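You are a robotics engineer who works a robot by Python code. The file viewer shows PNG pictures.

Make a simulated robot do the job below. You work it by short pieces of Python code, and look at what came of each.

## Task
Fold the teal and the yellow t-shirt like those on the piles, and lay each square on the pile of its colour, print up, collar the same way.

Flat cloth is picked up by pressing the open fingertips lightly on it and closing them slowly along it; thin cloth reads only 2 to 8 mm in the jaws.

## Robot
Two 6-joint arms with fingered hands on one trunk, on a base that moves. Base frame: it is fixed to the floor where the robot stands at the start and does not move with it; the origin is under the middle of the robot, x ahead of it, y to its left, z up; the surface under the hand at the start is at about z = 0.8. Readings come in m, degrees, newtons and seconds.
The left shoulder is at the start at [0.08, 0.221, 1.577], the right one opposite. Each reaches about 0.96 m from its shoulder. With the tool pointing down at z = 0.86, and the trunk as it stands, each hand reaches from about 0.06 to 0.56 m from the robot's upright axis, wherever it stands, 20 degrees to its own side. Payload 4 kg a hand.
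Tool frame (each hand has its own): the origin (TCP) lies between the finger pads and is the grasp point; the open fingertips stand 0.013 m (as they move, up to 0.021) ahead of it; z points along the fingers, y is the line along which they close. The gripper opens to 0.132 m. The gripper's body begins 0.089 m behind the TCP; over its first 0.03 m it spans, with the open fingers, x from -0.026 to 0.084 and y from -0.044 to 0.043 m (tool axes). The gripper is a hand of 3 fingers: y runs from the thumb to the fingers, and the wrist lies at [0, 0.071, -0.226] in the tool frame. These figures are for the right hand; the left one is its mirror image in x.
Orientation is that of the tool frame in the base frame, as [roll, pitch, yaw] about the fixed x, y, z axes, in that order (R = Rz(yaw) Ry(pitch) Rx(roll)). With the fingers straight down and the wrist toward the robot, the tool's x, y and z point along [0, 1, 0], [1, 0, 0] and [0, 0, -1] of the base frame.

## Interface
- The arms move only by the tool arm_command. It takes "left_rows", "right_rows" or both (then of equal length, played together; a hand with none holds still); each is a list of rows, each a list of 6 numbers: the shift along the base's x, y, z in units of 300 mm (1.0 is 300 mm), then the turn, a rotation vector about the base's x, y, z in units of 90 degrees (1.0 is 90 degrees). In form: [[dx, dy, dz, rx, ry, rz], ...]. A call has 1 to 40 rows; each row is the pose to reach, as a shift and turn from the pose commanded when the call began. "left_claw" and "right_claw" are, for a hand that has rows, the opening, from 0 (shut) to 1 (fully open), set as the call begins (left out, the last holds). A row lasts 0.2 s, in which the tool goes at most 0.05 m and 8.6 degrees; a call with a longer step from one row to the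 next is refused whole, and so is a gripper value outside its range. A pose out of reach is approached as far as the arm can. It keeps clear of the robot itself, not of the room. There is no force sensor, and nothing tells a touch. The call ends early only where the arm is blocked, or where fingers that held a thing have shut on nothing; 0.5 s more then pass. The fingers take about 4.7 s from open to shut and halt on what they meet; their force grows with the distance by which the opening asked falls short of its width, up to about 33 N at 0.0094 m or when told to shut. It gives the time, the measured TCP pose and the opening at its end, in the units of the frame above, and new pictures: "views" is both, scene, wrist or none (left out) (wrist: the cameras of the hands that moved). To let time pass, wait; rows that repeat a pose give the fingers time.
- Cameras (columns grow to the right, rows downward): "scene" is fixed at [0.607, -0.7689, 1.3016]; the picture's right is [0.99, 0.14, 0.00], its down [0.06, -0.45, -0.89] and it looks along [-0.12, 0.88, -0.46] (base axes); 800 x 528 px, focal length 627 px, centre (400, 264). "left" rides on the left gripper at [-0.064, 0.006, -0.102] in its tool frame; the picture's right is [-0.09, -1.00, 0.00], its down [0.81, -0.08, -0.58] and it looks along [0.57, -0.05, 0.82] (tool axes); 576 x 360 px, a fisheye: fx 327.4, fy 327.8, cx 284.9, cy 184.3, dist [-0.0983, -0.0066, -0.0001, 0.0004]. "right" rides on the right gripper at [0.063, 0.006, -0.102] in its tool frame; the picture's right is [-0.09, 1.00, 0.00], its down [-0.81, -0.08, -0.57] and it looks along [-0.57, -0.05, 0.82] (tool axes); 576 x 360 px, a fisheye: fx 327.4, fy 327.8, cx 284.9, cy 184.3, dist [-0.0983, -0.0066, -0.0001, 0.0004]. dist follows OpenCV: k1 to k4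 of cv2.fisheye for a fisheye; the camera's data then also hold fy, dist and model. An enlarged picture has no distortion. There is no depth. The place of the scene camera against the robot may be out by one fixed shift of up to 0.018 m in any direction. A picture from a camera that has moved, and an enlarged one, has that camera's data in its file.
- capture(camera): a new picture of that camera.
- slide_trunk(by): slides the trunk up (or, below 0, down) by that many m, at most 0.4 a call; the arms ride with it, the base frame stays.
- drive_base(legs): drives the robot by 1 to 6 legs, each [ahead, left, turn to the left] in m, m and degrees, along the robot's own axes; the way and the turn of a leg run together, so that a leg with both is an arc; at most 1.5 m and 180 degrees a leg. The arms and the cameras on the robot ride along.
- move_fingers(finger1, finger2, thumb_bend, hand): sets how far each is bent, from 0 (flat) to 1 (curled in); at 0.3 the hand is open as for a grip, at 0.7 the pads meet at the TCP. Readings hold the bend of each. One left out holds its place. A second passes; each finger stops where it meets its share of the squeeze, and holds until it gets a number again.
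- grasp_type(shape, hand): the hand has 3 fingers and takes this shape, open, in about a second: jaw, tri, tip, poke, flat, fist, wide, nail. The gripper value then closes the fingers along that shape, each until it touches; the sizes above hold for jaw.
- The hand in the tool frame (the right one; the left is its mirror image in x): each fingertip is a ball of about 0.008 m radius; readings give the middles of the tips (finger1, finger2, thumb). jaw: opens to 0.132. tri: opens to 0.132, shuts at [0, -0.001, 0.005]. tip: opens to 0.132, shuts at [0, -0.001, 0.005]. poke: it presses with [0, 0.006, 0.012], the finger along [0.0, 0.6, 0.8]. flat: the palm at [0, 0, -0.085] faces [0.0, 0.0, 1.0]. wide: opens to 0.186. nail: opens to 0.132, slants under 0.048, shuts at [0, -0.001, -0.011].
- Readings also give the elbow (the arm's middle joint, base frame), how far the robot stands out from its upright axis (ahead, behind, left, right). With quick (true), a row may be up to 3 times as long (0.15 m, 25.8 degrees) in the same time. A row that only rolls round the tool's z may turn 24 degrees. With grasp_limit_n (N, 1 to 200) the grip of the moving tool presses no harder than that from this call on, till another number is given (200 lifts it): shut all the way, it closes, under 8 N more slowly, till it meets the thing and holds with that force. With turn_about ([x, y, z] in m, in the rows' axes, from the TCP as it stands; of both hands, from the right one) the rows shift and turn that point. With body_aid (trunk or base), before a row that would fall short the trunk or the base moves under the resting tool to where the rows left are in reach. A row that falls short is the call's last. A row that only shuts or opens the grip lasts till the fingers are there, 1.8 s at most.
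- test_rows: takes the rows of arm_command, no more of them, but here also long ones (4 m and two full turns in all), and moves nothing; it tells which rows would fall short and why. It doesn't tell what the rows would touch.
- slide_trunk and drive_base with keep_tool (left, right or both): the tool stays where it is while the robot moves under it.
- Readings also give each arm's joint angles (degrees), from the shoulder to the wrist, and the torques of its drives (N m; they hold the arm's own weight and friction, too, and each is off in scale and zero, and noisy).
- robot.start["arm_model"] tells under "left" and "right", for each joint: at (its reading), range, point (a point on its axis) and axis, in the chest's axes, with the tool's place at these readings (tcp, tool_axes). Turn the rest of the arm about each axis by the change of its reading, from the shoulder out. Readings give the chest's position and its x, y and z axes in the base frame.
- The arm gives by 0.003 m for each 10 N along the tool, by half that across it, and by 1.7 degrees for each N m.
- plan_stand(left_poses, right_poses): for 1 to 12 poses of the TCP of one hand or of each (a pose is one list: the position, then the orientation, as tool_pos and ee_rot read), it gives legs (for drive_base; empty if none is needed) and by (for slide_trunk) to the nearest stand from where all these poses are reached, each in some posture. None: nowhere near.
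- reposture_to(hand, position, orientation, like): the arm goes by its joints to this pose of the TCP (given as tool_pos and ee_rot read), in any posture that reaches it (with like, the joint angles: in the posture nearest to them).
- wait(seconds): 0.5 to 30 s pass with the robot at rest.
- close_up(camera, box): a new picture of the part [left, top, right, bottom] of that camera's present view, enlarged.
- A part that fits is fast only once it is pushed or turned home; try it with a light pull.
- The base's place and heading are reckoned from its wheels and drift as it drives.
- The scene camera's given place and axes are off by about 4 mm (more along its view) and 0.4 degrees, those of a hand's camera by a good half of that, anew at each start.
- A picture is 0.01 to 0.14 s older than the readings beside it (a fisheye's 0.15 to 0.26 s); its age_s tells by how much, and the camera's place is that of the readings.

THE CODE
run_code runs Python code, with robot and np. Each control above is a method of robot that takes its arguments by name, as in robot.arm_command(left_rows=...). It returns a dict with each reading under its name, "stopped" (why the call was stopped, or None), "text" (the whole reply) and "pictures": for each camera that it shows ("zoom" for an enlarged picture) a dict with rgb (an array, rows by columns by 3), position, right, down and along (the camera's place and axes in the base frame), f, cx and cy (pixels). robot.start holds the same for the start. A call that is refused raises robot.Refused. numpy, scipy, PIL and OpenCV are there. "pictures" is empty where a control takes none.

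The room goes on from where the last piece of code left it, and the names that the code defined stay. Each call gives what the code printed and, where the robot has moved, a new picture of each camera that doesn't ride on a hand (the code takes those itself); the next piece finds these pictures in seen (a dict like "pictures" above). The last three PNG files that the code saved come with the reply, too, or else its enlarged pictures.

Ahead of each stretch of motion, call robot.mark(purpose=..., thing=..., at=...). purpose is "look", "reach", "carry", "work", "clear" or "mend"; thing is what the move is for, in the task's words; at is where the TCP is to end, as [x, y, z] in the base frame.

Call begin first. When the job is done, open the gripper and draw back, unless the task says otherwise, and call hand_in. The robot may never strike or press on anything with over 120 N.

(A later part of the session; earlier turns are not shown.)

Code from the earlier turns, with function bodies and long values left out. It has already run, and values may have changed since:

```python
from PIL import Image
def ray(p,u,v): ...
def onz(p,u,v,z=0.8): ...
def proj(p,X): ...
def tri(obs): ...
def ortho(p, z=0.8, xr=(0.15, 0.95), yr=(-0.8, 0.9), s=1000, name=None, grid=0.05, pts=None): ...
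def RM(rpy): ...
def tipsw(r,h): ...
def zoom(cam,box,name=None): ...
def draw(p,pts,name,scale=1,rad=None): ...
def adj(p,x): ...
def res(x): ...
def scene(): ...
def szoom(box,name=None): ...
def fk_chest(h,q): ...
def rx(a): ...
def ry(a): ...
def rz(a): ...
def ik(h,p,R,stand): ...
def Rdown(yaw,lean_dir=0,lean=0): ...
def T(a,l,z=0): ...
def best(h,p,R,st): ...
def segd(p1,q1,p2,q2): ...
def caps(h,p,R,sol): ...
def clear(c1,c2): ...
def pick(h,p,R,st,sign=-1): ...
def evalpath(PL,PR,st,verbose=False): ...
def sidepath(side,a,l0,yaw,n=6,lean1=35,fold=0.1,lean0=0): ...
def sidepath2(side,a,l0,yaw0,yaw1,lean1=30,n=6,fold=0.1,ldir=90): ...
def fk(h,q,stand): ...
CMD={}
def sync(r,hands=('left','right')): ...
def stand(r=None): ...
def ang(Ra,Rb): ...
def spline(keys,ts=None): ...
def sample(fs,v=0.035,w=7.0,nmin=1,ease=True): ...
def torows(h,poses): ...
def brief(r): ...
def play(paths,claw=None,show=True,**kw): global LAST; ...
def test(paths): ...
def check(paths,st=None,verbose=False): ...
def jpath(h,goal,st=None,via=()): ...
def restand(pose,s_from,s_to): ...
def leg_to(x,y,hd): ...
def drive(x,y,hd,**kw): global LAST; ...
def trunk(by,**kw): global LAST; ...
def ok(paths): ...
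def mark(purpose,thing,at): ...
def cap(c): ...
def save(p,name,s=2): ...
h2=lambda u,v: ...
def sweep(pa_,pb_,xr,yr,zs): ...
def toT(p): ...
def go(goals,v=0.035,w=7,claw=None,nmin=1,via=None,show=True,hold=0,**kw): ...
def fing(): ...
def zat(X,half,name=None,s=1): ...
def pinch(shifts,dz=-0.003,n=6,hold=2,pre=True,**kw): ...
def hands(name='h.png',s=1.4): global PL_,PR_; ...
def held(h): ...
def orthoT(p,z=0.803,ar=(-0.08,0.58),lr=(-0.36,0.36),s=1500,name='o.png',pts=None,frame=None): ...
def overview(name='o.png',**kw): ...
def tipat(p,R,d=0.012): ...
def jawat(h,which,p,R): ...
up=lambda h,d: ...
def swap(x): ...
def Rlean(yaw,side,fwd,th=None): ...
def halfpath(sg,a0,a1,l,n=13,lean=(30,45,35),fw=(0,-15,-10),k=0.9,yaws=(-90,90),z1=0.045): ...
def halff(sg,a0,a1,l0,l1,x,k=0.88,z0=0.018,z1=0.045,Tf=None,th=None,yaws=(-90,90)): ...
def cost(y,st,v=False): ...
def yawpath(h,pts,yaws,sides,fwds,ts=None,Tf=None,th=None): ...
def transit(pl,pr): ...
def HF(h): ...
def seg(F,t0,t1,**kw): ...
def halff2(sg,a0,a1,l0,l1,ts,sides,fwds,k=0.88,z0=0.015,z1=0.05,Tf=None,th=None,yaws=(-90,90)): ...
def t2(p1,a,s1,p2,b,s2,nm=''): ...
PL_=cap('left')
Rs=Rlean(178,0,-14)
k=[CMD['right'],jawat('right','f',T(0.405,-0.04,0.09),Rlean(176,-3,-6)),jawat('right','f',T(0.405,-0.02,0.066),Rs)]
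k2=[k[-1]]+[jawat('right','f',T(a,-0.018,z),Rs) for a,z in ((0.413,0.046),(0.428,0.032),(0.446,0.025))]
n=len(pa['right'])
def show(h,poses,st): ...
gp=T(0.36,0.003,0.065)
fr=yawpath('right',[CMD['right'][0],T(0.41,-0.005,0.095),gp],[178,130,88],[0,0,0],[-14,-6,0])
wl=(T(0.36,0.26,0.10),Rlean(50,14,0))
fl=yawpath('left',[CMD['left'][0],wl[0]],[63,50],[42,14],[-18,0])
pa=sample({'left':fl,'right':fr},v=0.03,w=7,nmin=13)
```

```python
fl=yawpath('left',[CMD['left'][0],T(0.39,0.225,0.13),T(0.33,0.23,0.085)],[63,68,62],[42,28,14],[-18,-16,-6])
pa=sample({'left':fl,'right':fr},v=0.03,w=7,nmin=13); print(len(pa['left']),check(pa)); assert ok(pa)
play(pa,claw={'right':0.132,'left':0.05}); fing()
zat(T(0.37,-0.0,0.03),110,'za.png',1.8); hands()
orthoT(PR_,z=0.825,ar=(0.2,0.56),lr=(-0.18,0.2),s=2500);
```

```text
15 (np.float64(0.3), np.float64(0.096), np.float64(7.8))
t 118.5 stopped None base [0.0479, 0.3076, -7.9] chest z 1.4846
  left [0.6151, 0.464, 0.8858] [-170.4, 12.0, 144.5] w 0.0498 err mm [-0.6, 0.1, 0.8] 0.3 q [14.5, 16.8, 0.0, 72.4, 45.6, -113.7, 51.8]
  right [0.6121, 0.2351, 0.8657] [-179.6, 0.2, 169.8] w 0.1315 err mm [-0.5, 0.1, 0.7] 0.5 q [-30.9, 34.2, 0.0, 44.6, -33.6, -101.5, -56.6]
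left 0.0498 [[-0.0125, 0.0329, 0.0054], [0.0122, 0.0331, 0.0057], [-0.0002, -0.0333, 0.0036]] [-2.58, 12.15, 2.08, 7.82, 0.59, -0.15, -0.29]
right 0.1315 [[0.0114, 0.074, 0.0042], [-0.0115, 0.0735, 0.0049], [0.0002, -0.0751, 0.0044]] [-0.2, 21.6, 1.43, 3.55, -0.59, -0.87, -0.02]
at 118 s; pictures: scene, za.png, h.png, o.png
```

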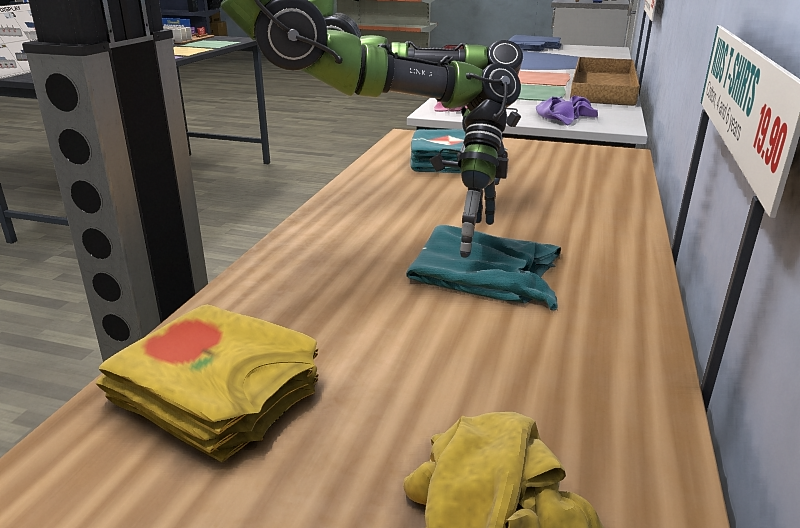

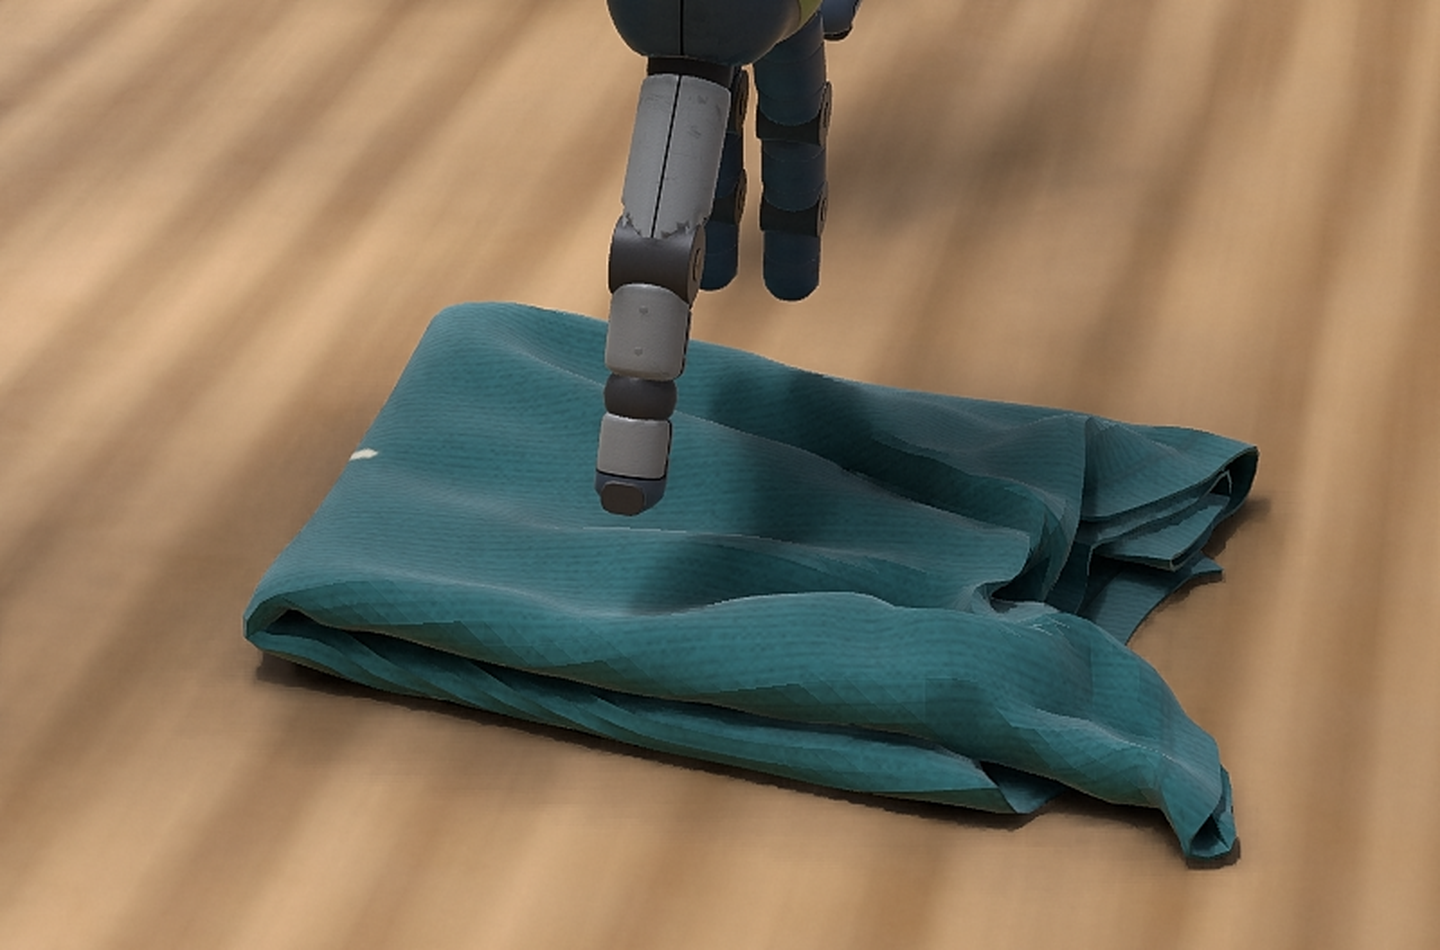

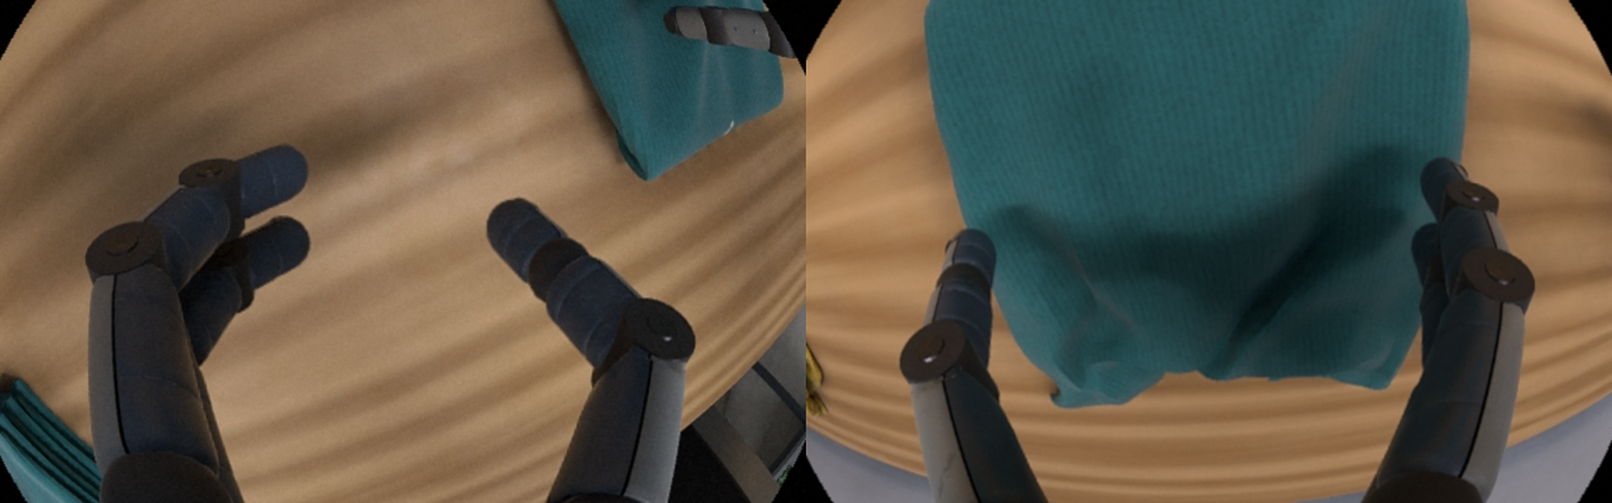

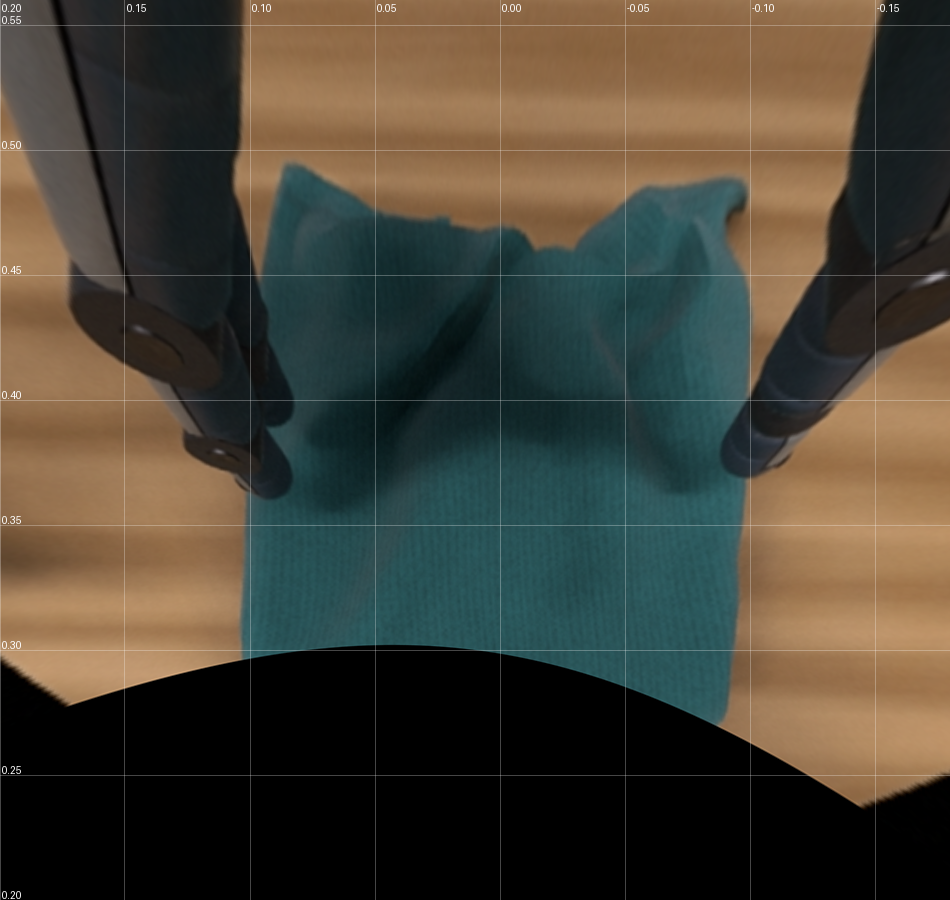

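```python
mark('work','even up and turn the folded teal t-shirt',T(0.33,0.003,0.03))
R1=Rlean(88,0,0)
pa=sample({'right':spline([CMD['right'],(T(0.362,0.002,0.034),R1)])},v=0.015)
pa['right']+=sample({'right':spline([pa['right'][-1],(T(0.33,0.004,0.031),R1)])},v=0.01)['right']
assert ok(pa); play(pa); fing()
zat(T(0.37,-0.0,0.03),110,'za.png',1.8); hands()
```

```text
t 120.6 stopped None base [0.0479, 0.3076, -7.9] chest z 1.4846
  left [0.615, 0.464, 0.8859] [-170.4, 12.0, 144.5] w 0.0498 err mm [-0.7, 0.1, 0.9] 0.3 q [14.5, 16.8, 0.0, 72.4, 45.6, -113.7, 51.8]
  right [0.583, 0.2407, 0.8317] [-179.6, 0.2, 169.8] w 0.1315 err mm [-0.1, 0.4, 0.7] 0.5 q [-32.7, 31.0, 0.0, 44.1, -32.6, -99.3, -53.0]
left 0.0498 [[-0.0125, 0.0329, 0.0054], [0.0122, 0.0331, 0.0057], [-0.0002, -0.0333, 0.0036]] [-1.48, 10.92, 1.45, 7.79, 0.59, -0.11, -0.39]
right 0.1315 [[0.0114, 0.074, 0.0042], [-0.0115, 0.0735, 0.0049], [0.0002, -0.0751, 0.0044]] [-0.73, 20.85, 1.32, 3.45, -0.48, -1.02, 0.05]
at 121 s; pictures: scene, za.png, h.png
```

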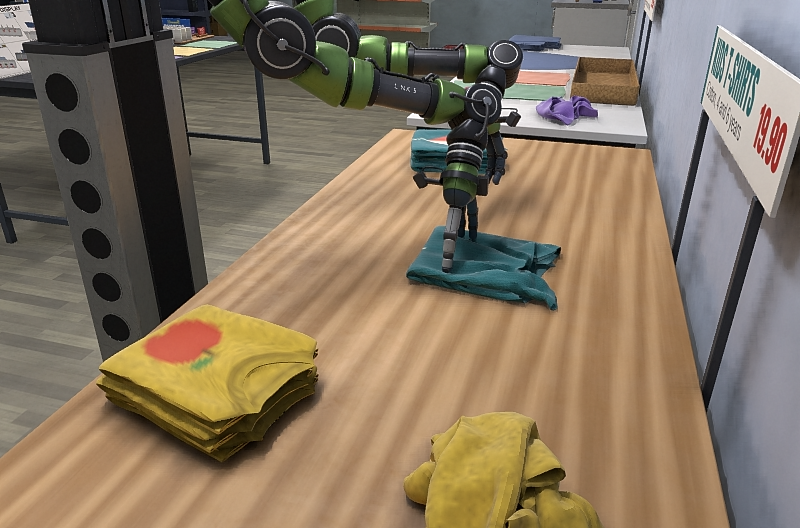

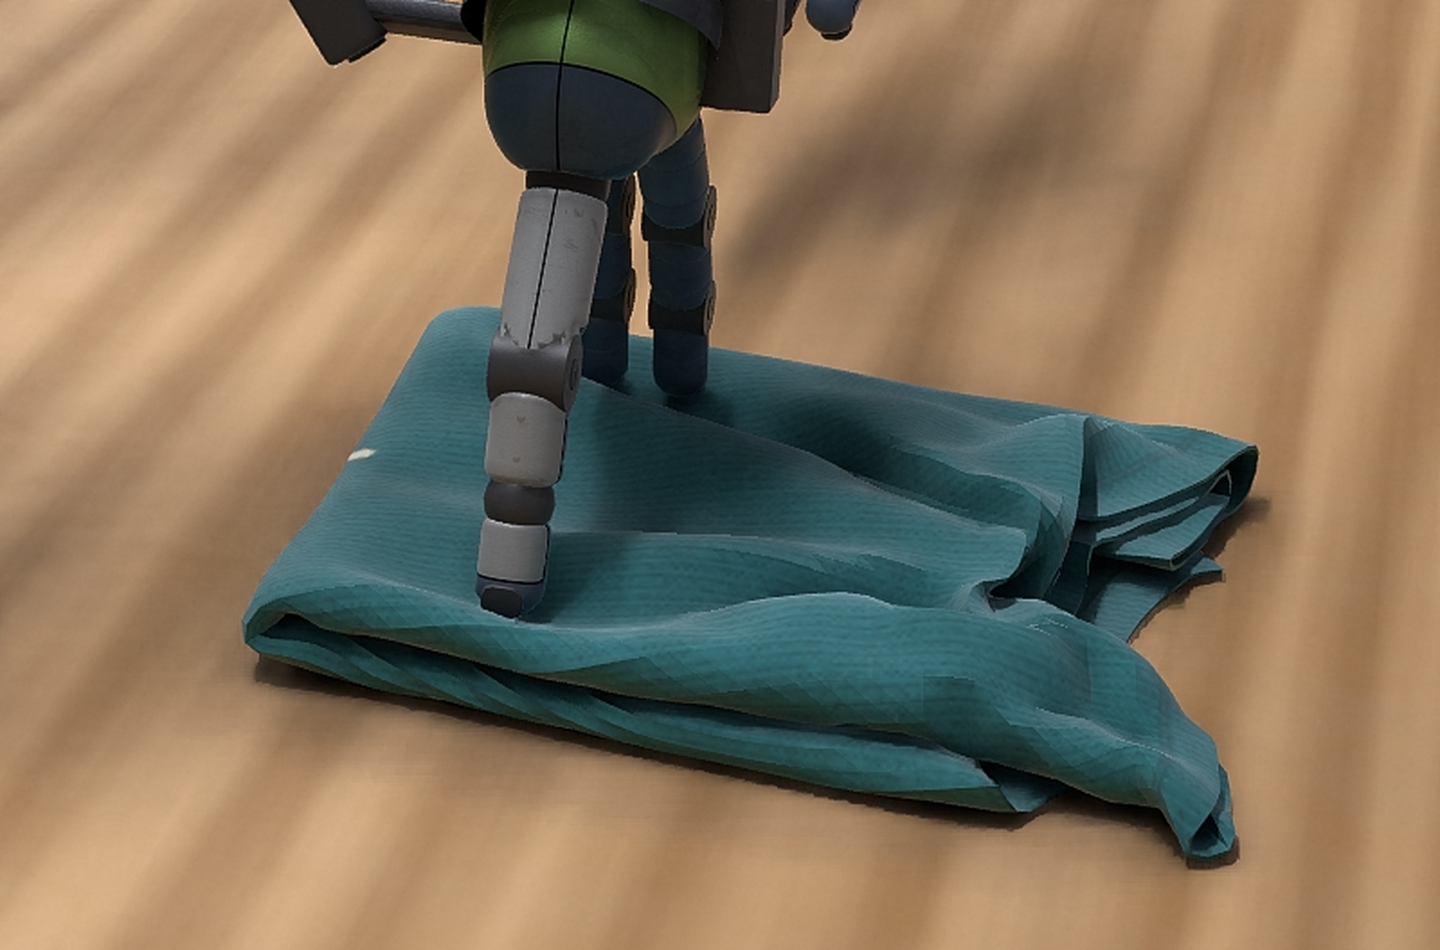

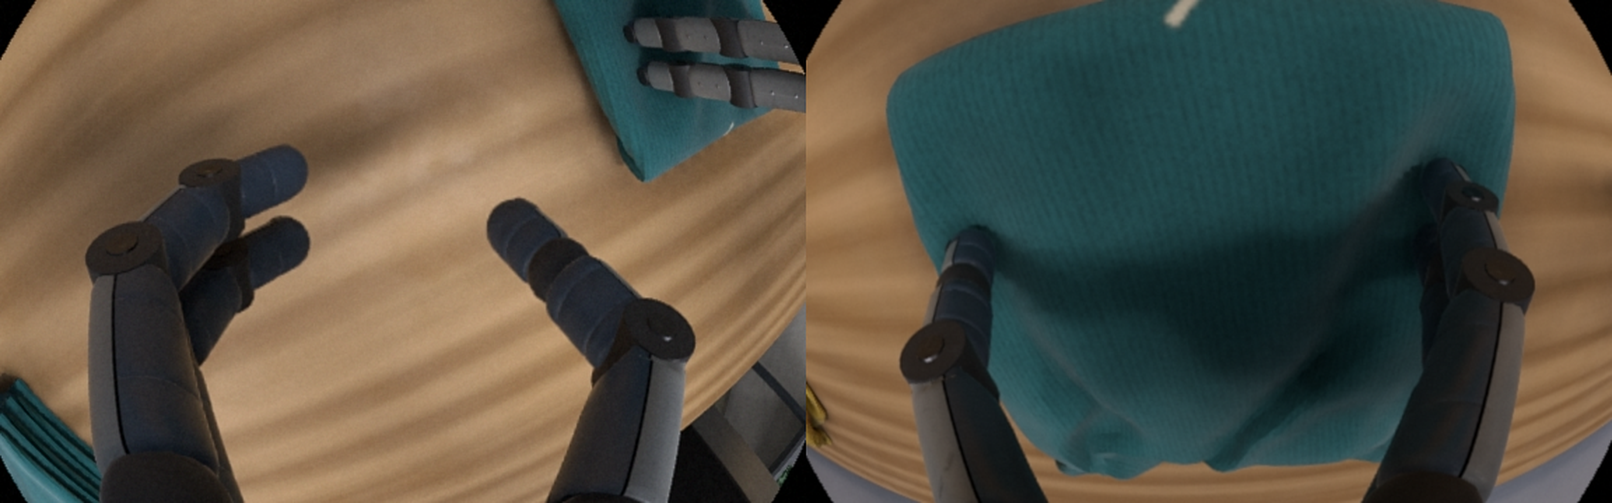

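```python
pa={'right':[(T(0.33,0.004,0.028),R1),(T(0.33,0.004,0.026),R1)]+[(T(a,0.004,0.026),R1) for a in (0.325,0.317,0.309,0.304)]}
assert ok(pa); play(pa); fing()
zat(T(0.37,-0.0,0.03),110,'za.png',1.8); hands()
```

```text
t 122.5 stopped None base [0.0479, 0.3076, -7.9] chest z 1.4846
  left [0.6152, 0.464, 0.8859] [-170.4, 12.0, 144.5] w 0.0498 err mm [-0.5, 0.1, 0.9] 0.3 q [14.5, 16.8, 0.0, 72.3, 45.6, -113.7, 51.8]
  right [0.5566, 0.2446, 0.8268] [-179.6, 0.2, 169.8] w 0.1315 err mm [-0.7, 0.6, 0.8] 0.5 q [-34.3, 26.0, 0.0, 51.5, -32.2, -102.1, -53.1]
left 0.0498 [[-0.0125, 0.0329, 0.0054], [0.0122, 0.0331, 0.0057], [-0.0002, -0.0333, 0.0036]] [-2.15, 12.21, 2.03, 8.04, 0.74, -0.33, -0.31]
right 0.1315 [[0.0114, 0.074, 0.0042], [-0.0115, 0.0735, 0.0049], [0.0002, -0.0751, 0.0044]] [-0.56, 20.36, 1.42, 2.06, -0.32, -0.9, 0.07]
at 123 s; pictures: scene, za.png, h.png
```

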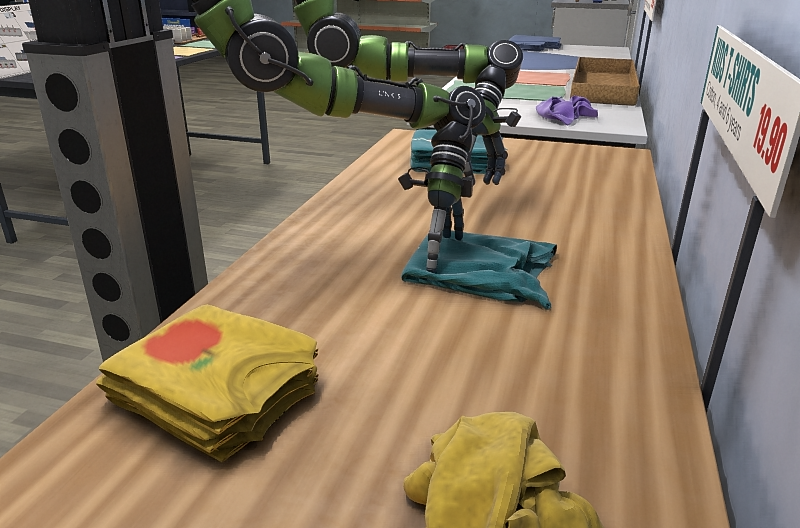

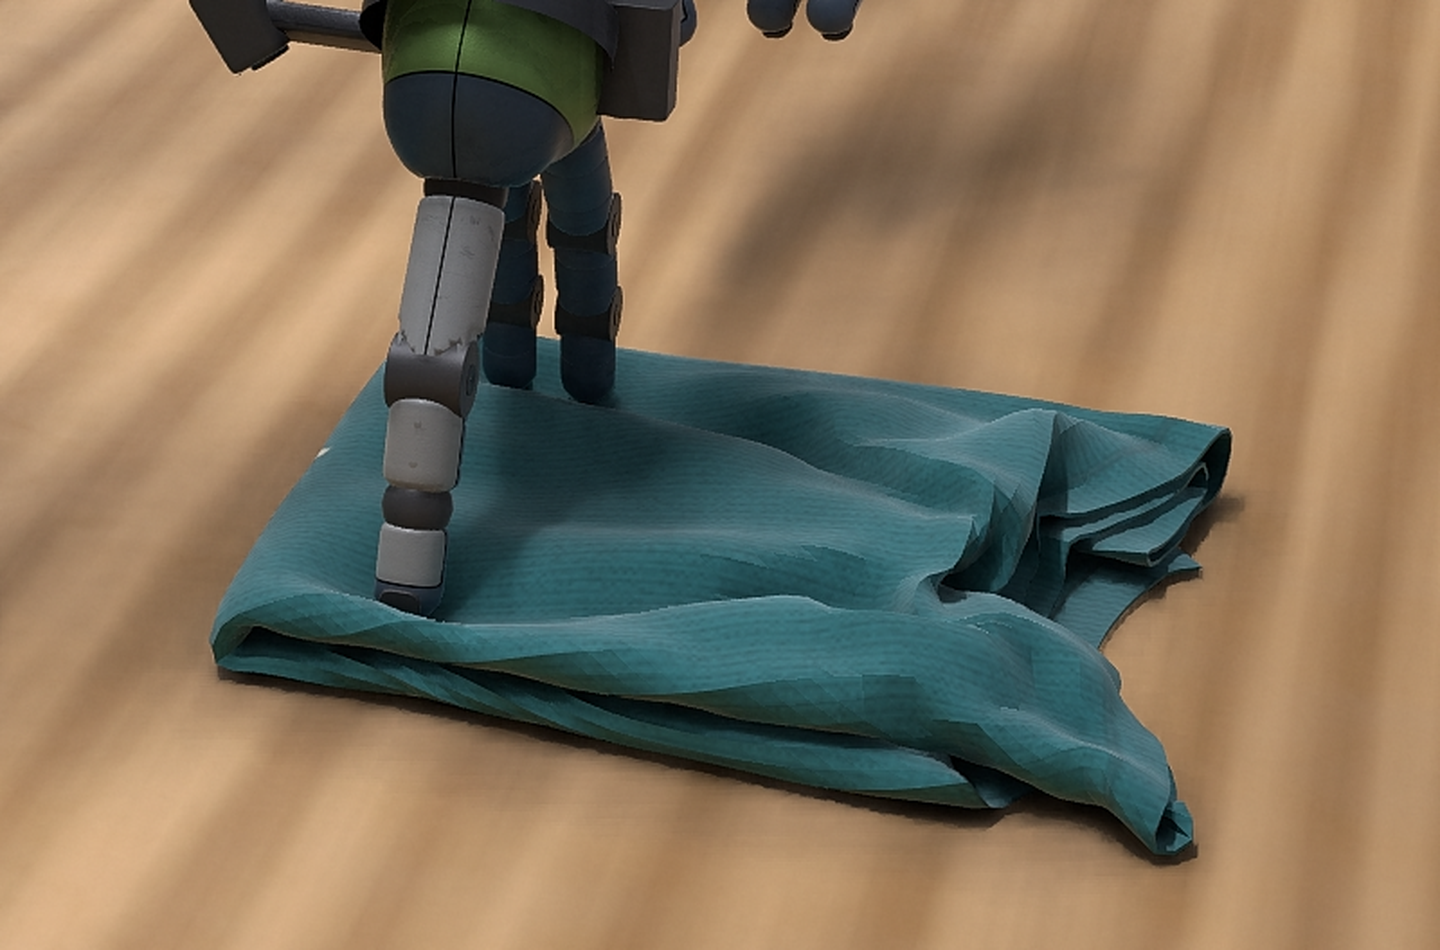

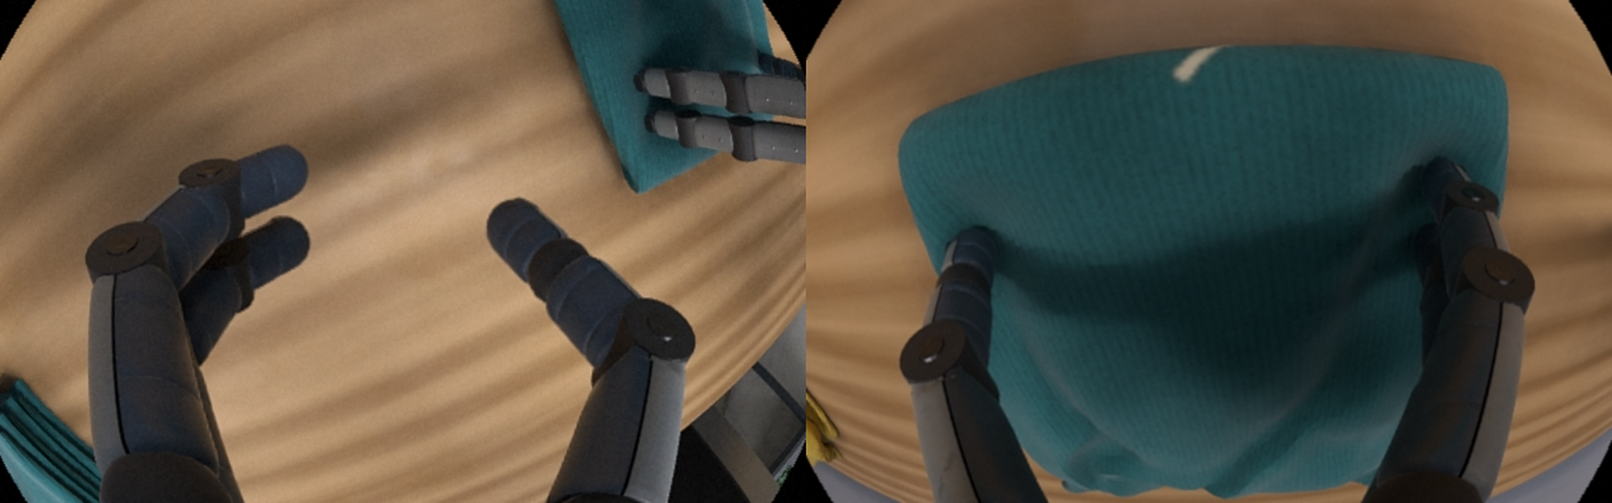

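```python
zP=0.0205
FT=yawpath('right',[T(0.304,0.004,zP),T(0.225,0.035,zP),T(0.195,0.075,zP),T(0.23,0.068,zP),T(0.28,0.015,zP)],[88,43,-2,-47,-89],[0]*5,[0]*5)
pa=seg({'right':FT},0,1,v=0.018,w=6); n=len(pa['right']); print(n,evalpath([CMD['left']]*n,pa['right'],stand()),ok(pa))
mark('work','turn the folded teal t-shirt',T(0.28,0.015,zP))
pa=seg({'right':FT},0,0.25,v=0.016,w=5); pa['right']=[(T(0.304,0.004,0.022),R1),(T(0.304,0.004,zP),R1)]+pa['right']
assert ok(pa); play(pa); fing()
zat(T(0.27,-0.0,0.03),120,'za.png',1.8); hands()
```

```text
right hand would fall short: row 6, 7, 8, 9, 10, 11, 12, 13, 14, 15 (row 6: joint 5 at its end (1 is at the shoulder); short by 0.004 m and 2.0 degrees; another posture of the arm reaches the last pose; with body_aid the robot looks for a place from which the rows are in reach)
right fingertips at the last pose, as now bent (base frame): [[0.538, 0.183, 0.816], [0.514, 0.186, 0.816], [0.544, 0.333, 0.817]]
31 (np.float64(-3.0), np.float64(0.068), np.float64(6.7)) False
right hand would fall short: row 10, 11, 12, 13 (row 10: joint 5 at its end (1 is at the shoulder); short by 0.005 m and 2.0 degrees; the last pose is in reach with the trunk moved by 0.05 m; with body_aid the robot looks for a place from which the rows are in reach)
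right fingertips at the last pose, as now bent (base frame): [[0.537, 0.338, 0.816], [0.551, 0.318, 0.816], [0.422, 0.243, 0.817]]
Traceback (most recent call last):
  File "code66", line 7, in <module>
    assert ok(pa); play(pa); fing()
           ~~^^^^
AssertionError
at 123 s; pictures: scene
```

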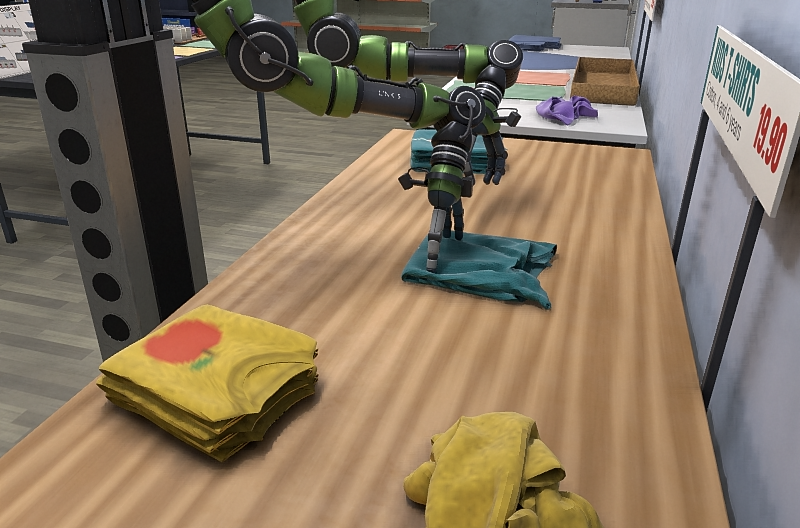

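```python
trunk(0.035,keep_tool='right')
pa=seg({'right':FT},0,1,v=0.018,w=6); n=len(pa['right']); print(n,evalpath([CMD['left']]*n,pa['right'],stand()),ok(pa))
pa=seg({'right':FT},0,0.25,v=0.016,w=5); pa['right']=[(T(0.304,0.004,0.022),R1),(T(0.304,0.004,zP),R1)]+pa['right']
assert ok(pa); play(pa); fing()
zat(T(0.27,-0.0,0.03),120,'za.png',1.8); hands()
```

```text
t 124.0 stopped None base [0.0479, 0.3076, -7.9] chest z 1.5201
  left [0.6156, 0.464, 0.921] [-170.4, 12.0, 144.5] w 0.0498 err mm [0.0, 0.0, 0.0] 0.0 q [14.5, 16.9, 0.0, 72.2, 45.6, -113.6, 51.7]
  right [0.5573, 0.2446, 0.8261] [-179.6, 0.1, 169.8] w 0.1315 err mm [0.0, 0.0, 0.0] 0.0 q [-34.2, 30.3, 0.0, 37.9, -31.5, -94.2, -48.1]
31 (np.float64(1.2), np.float64(0.063), np.float64(6.0)) True
t 127.1 stopped None base [0.0479, 0.3076, -7.9] chest z 1.5201
  left [0.6154, 0.4639, 0.9213] [-170.4, 12.0, 144.5] w 0.0498 err mm [-0.2, -0.1, 0.3] 0.0 q [14.5, 16.9, 0.0, 72.2, 45.6, -113.6, 51.8]
  right [0.4835, 0.2857, 0.8219] [179.7, 0.3, 124.8] w 0.1296 err mm [-0.1, -0.4, 1.4] 0.4 q [-36.7, 25.0, 0.0, 46.0, -4.1, -110.4, -5.7]
left 0.0498 [[-0.0125, 0.0329, 0.0054], [0.0122, 0.0331, 0.0057], [-0.0002, -0.0333, 0.0036]] [-2.15, 10.93, 1.45, 8.01, 0.74, -0.15, -0.41]
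right 0.1296 [[0.0123, 0.074, 0.0037], [-0.0116, 0.0723, 0.005], [0.0002, -0.0751, 0.0044]] [-0.01, 17.75, 1.86, 1.72, 0.08, -1.0, -0.07]
at 128 s; pictures: scene, za.png, h.png
```

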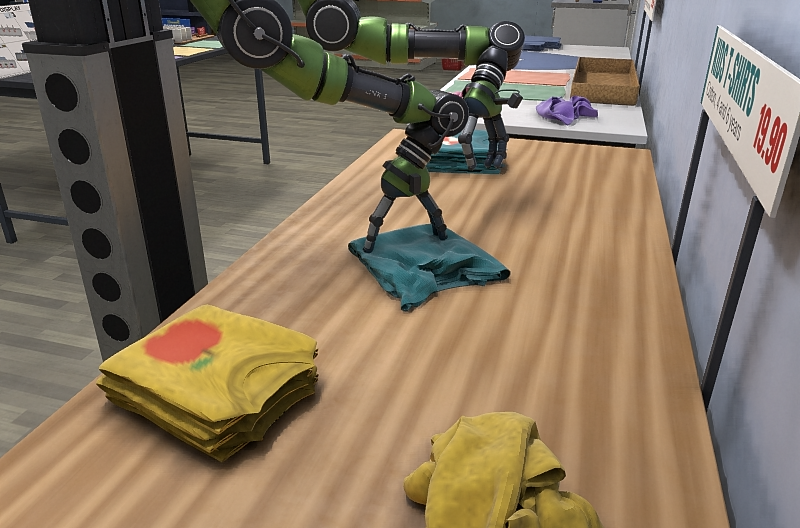

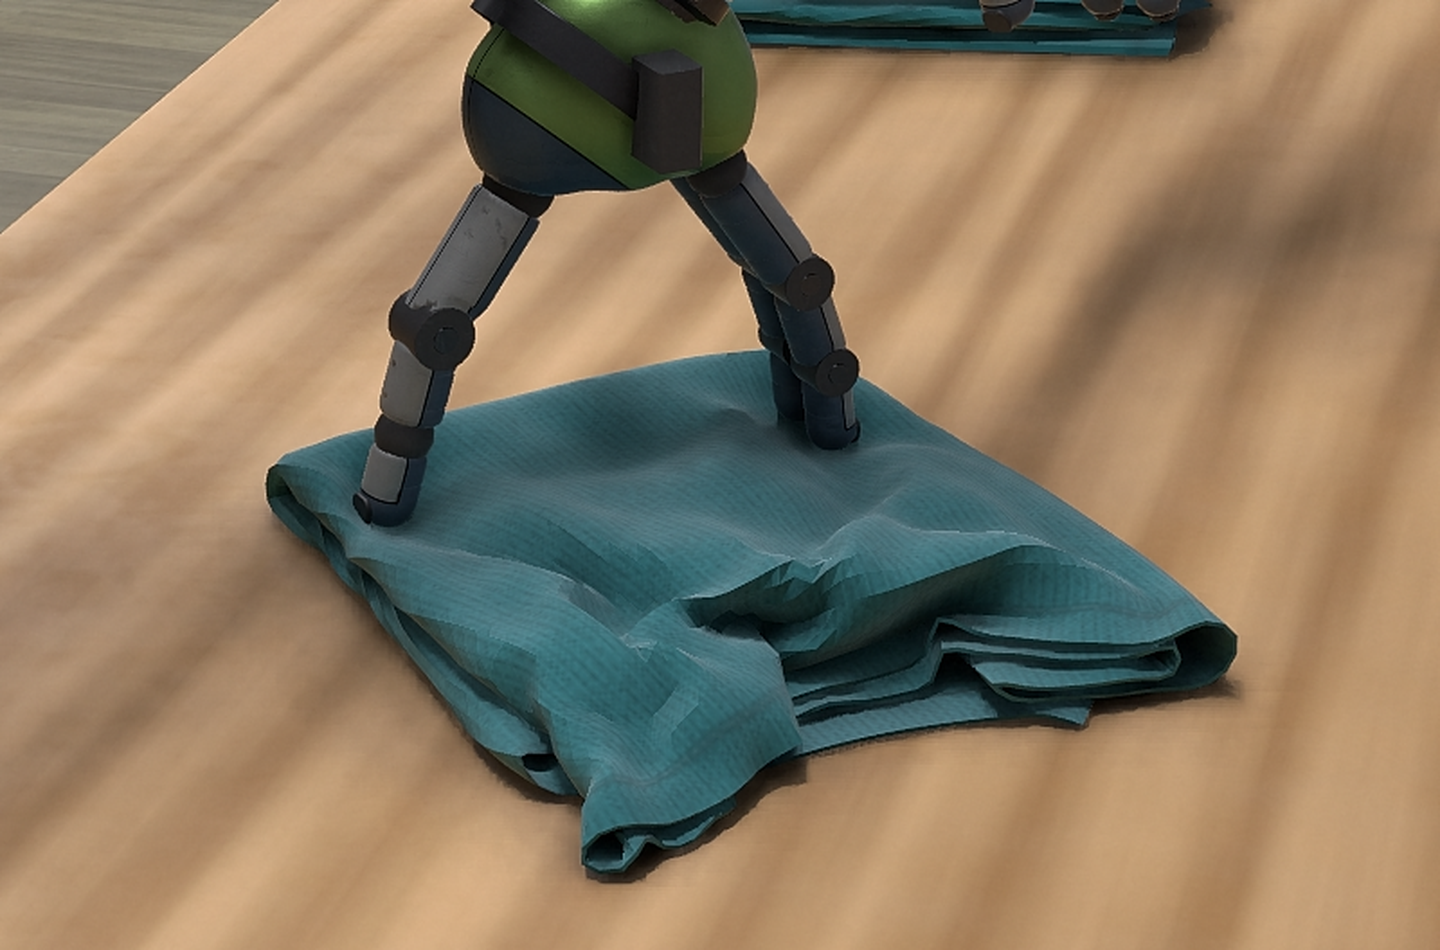

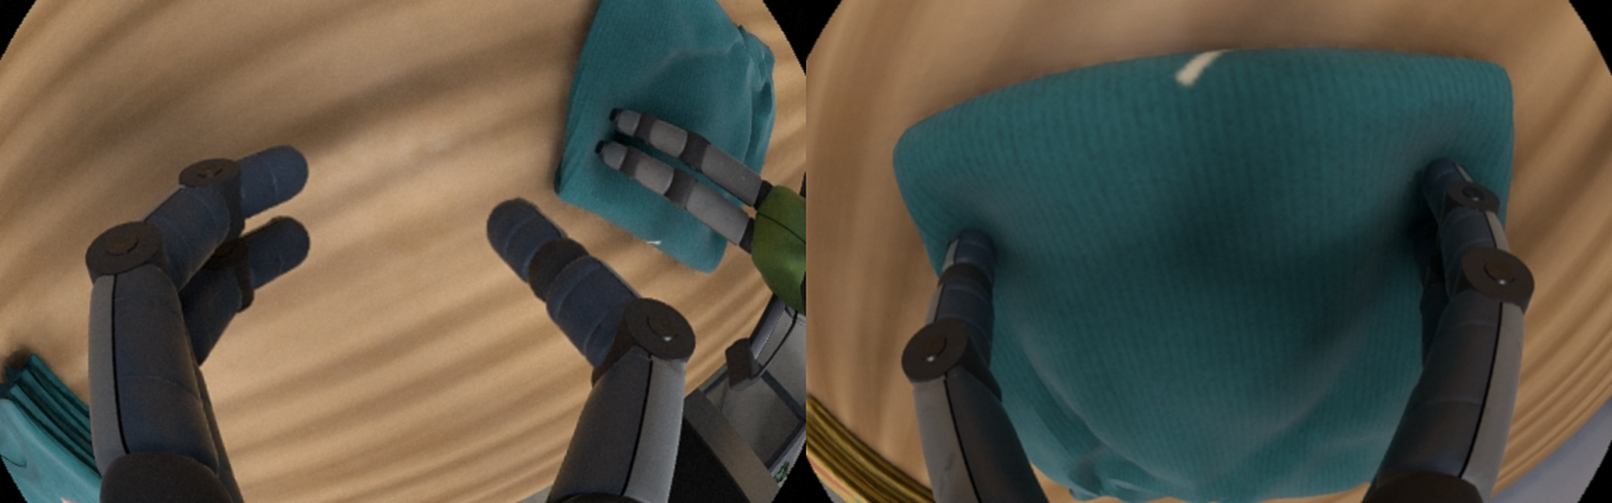

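```python
pa=seg({'right':FT},0.25,1,v=0.018,w=6); assert ok(pa); play(pa); fing()
zat(T(0.22,-0.0,0.03),120,'za.png',1.8); hands()
zz=overview(z=0.815,ar=(0.02,0.42),lr=(-0.2,0.22),s=2500)
```

```text
t 136.6 stopped None base [0.0479, 0.3076, -7.9] chest z 1.5201
  left [0.6153, 0.4637, 0.9214] [-170.4, 12.0, 144.5] w 0.0498 err mm [-0.3, -0.3, 0.4] 0.0 q [14.5, 16.9, 0.0, 72.2, 45.6, -113.6, 51.8]
  right [0.5345, 0.2583, 0.8219] [179.9, 0.5, -7.4] w 0.1311 err mm [-0.7, -0.1, 1.4] 0.5 q [-21.7, 12.2, 0.0, 65.0, 40.7, -66.7, 98.5]
left 0.0498 [[-0.0125, 0.0329, 0.0054], [0.0122, 0.0331, 0.0057], [-0.0002, -0.0333, 0.0036]] [-1.85, 12.0, 1.86, 8.25, 0.69, -0.07, -0.28]
right 0.1311 [[0.0121, 0.0724, 0.0051], [-0.0117, 0.0738, 0.0047], [0.0002, -0.0751, 0.0044]] [0.05, 14.89, 1.43, 3.35, -0.13, -0.23, 0.01]
at 138 s; pictures: scene, za.png, h.png, o.png
```

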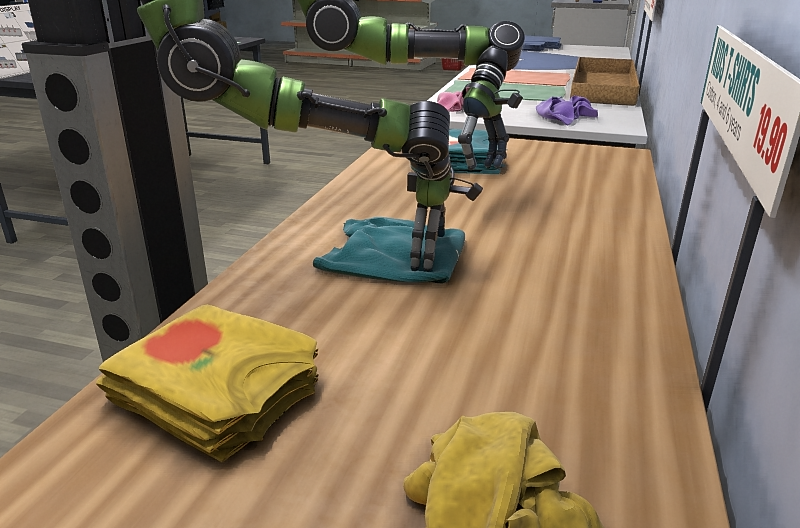

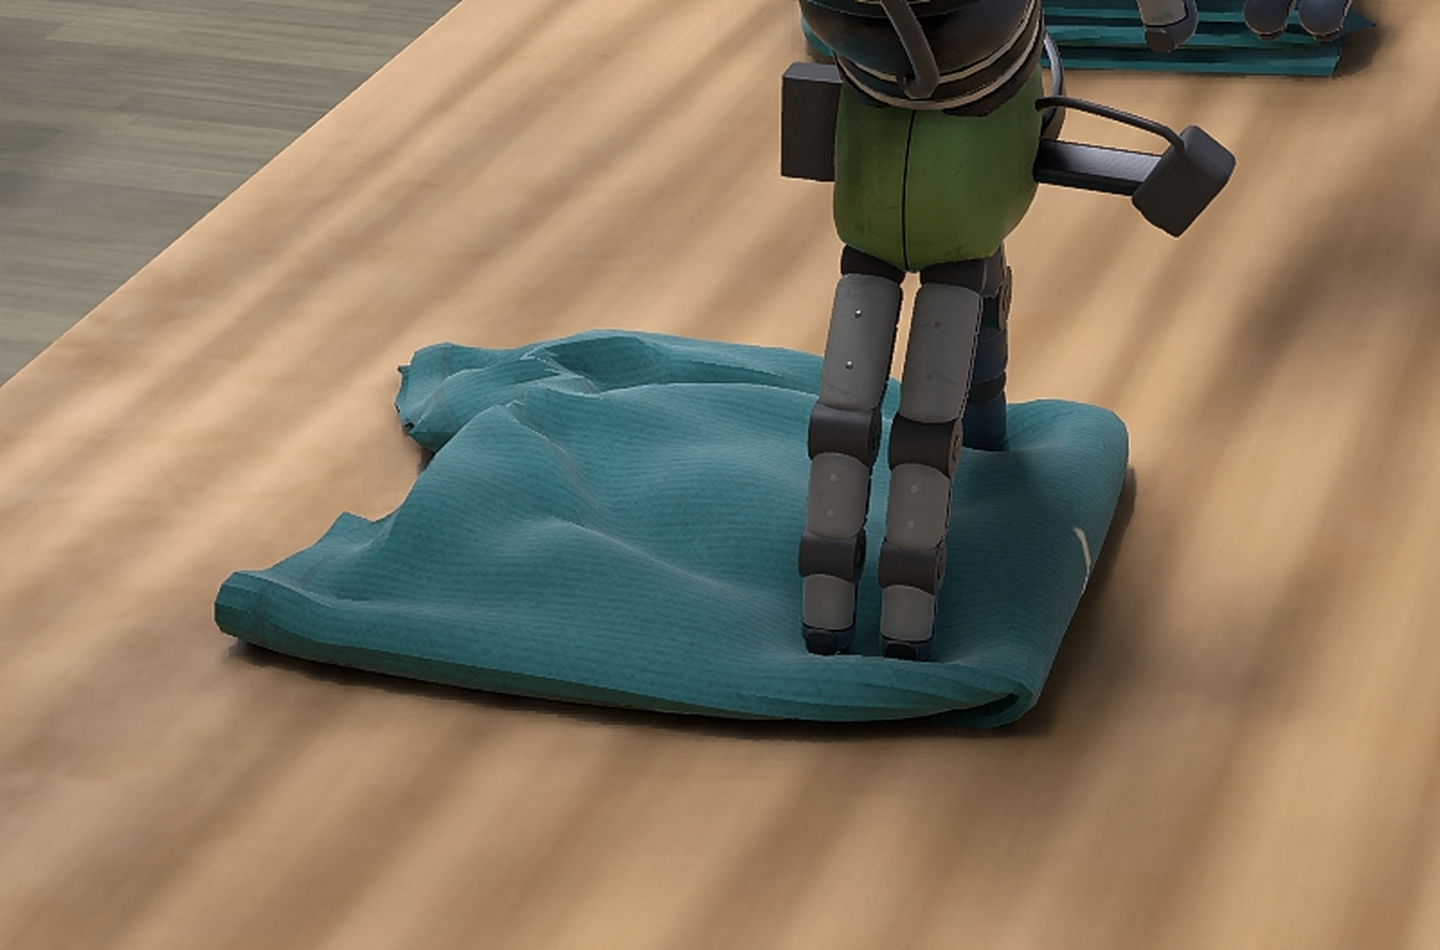

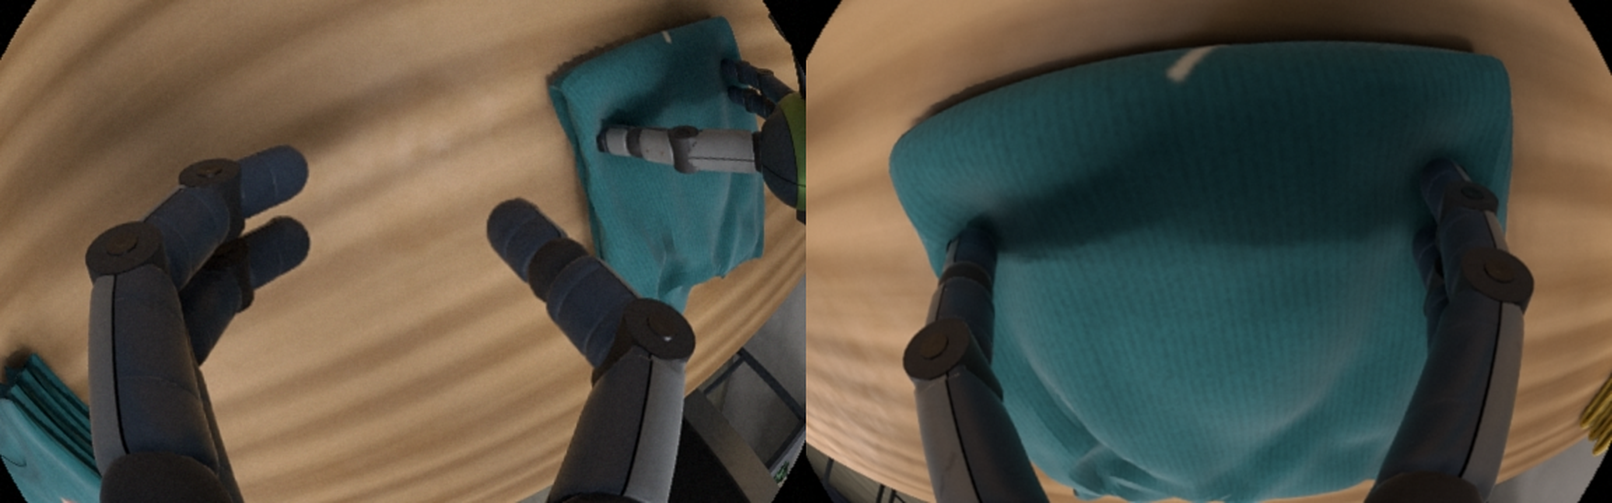

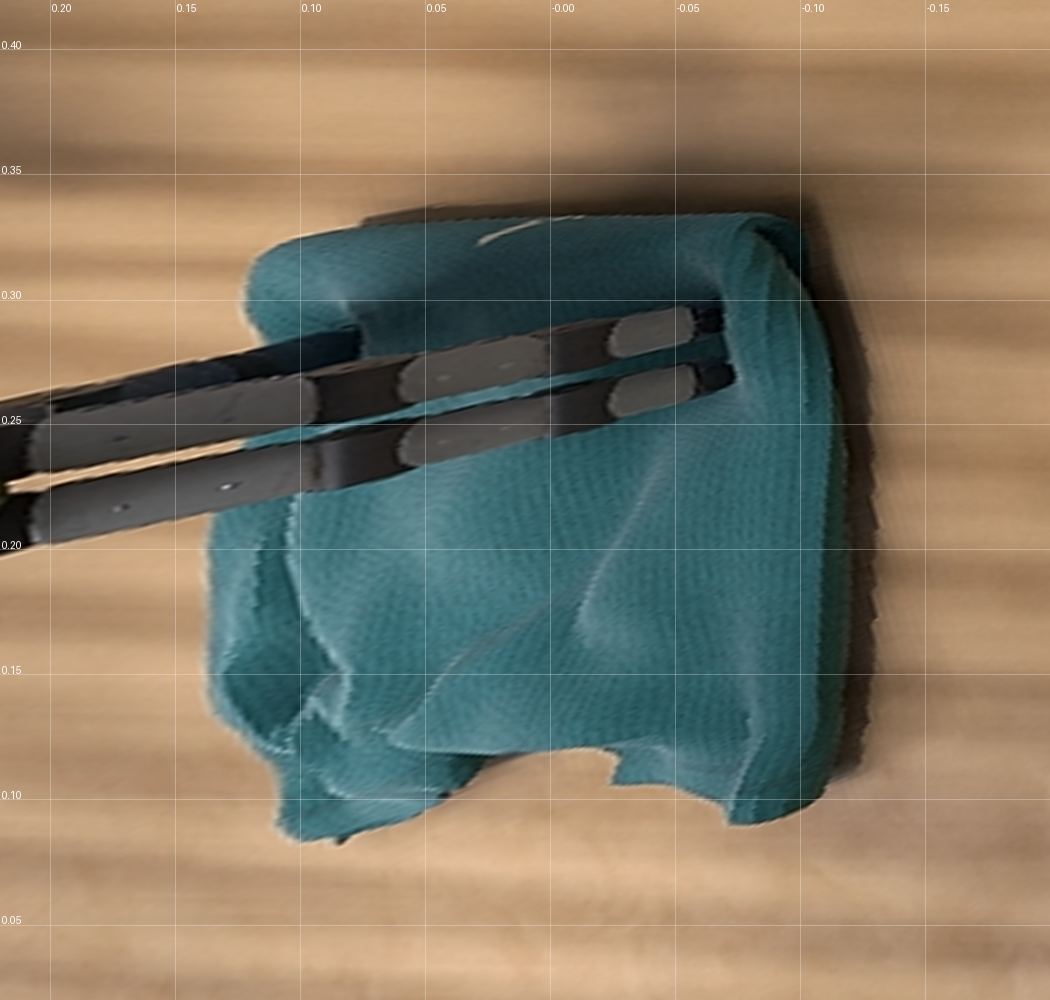

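```python
gL=(T(0.317,0.098,0.095),Rlean(45,6,6)); gR=(T(0.317,-0.075,0.095),Rlean(-45,-6,6))
fr=yawpath('right',[CMD['right'][0],T(0.28,0.012,0.055),T(0.30,-0.04,0.088),gR[0]],[-89,-87,-62,-45],[0,0,-3,-6],[0,0,0,3],[0,0.25,0.68,1])
fl=yawpath('left',[CMD['left'][0],T(0.328,0.215,0.118),T(0.32,0.15,0.103),gL[0]],[62,61,52,45],[14,14,10,6],[-6,-6,-2,3],[0,0.25,0.68,1])
pa=sample({'left':fl,'right':fr},v=0.02,w=5,nmin=16); print(len(pa['left']),check(pa)); assert ok(pa)
mark('reach','folded teal t-shirt',T(0.317,0.098,0.02))
play(pa,claw={'left':0.04,'right':0.04},show=False)
trunk(-0.04); fing(); hands()
a=orthoT(PL_,z=0.813,ar=(0.2,0.4),lr=(-0.02,0.2),s=3300,name=None); b=orthoT(PR_,z=0.813,ar=(0.2,0.4),lr=(-0.18,0.04),s=3300,name=None)
Image.fromarray(np.hstack([np.array(a),np.array(b)])).save('o2.png')
```

```text
17 (np.float64(1.4), np.float64(0.046), np.float64(3.6))
t 144.5 stopped None base [0.0479, 0.3076, -7.9] chest z 1.4798
  left [0.5828, 0.3348, 0.8558] [-173.6, 1.9, 127.1] w 0.0403 err mm [0.0, 0.0, 0.0] 0.0 q [-5.9, 21.7, 0.0, 62.6, 38.2, -111.6, 55.5]
  right [0.5581, 0.1626, 0.8554] [-173.7, -2.1, 36.7] w 0.0384 err mm [0.0, 0.0, 0.0] 0.0 q [-7.8, 21.4, 0.0, 63.0, 39.3, -109.8, 57.7]
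left 0.0403 [[-0.012, 0.0283, 0.0054], [0.0119, 0.028, 0.005], [0.0008, -0.0289, 0.0042]] [-2.1, 13.05, 1.56, 7.68, 0.49, -0.25, -0.4]
right 0.0384 [[0.0121, 0.0282, 0.0054], [-0.0118, 0.0278, 0.0055], [-0.0006, -0.029, 0.0039]] [-1.6, 19.1, 1.36, 3.33, 0.31, -0.71, 0.02]
at 145 s; pictures: scene, h.png, o2.png
```

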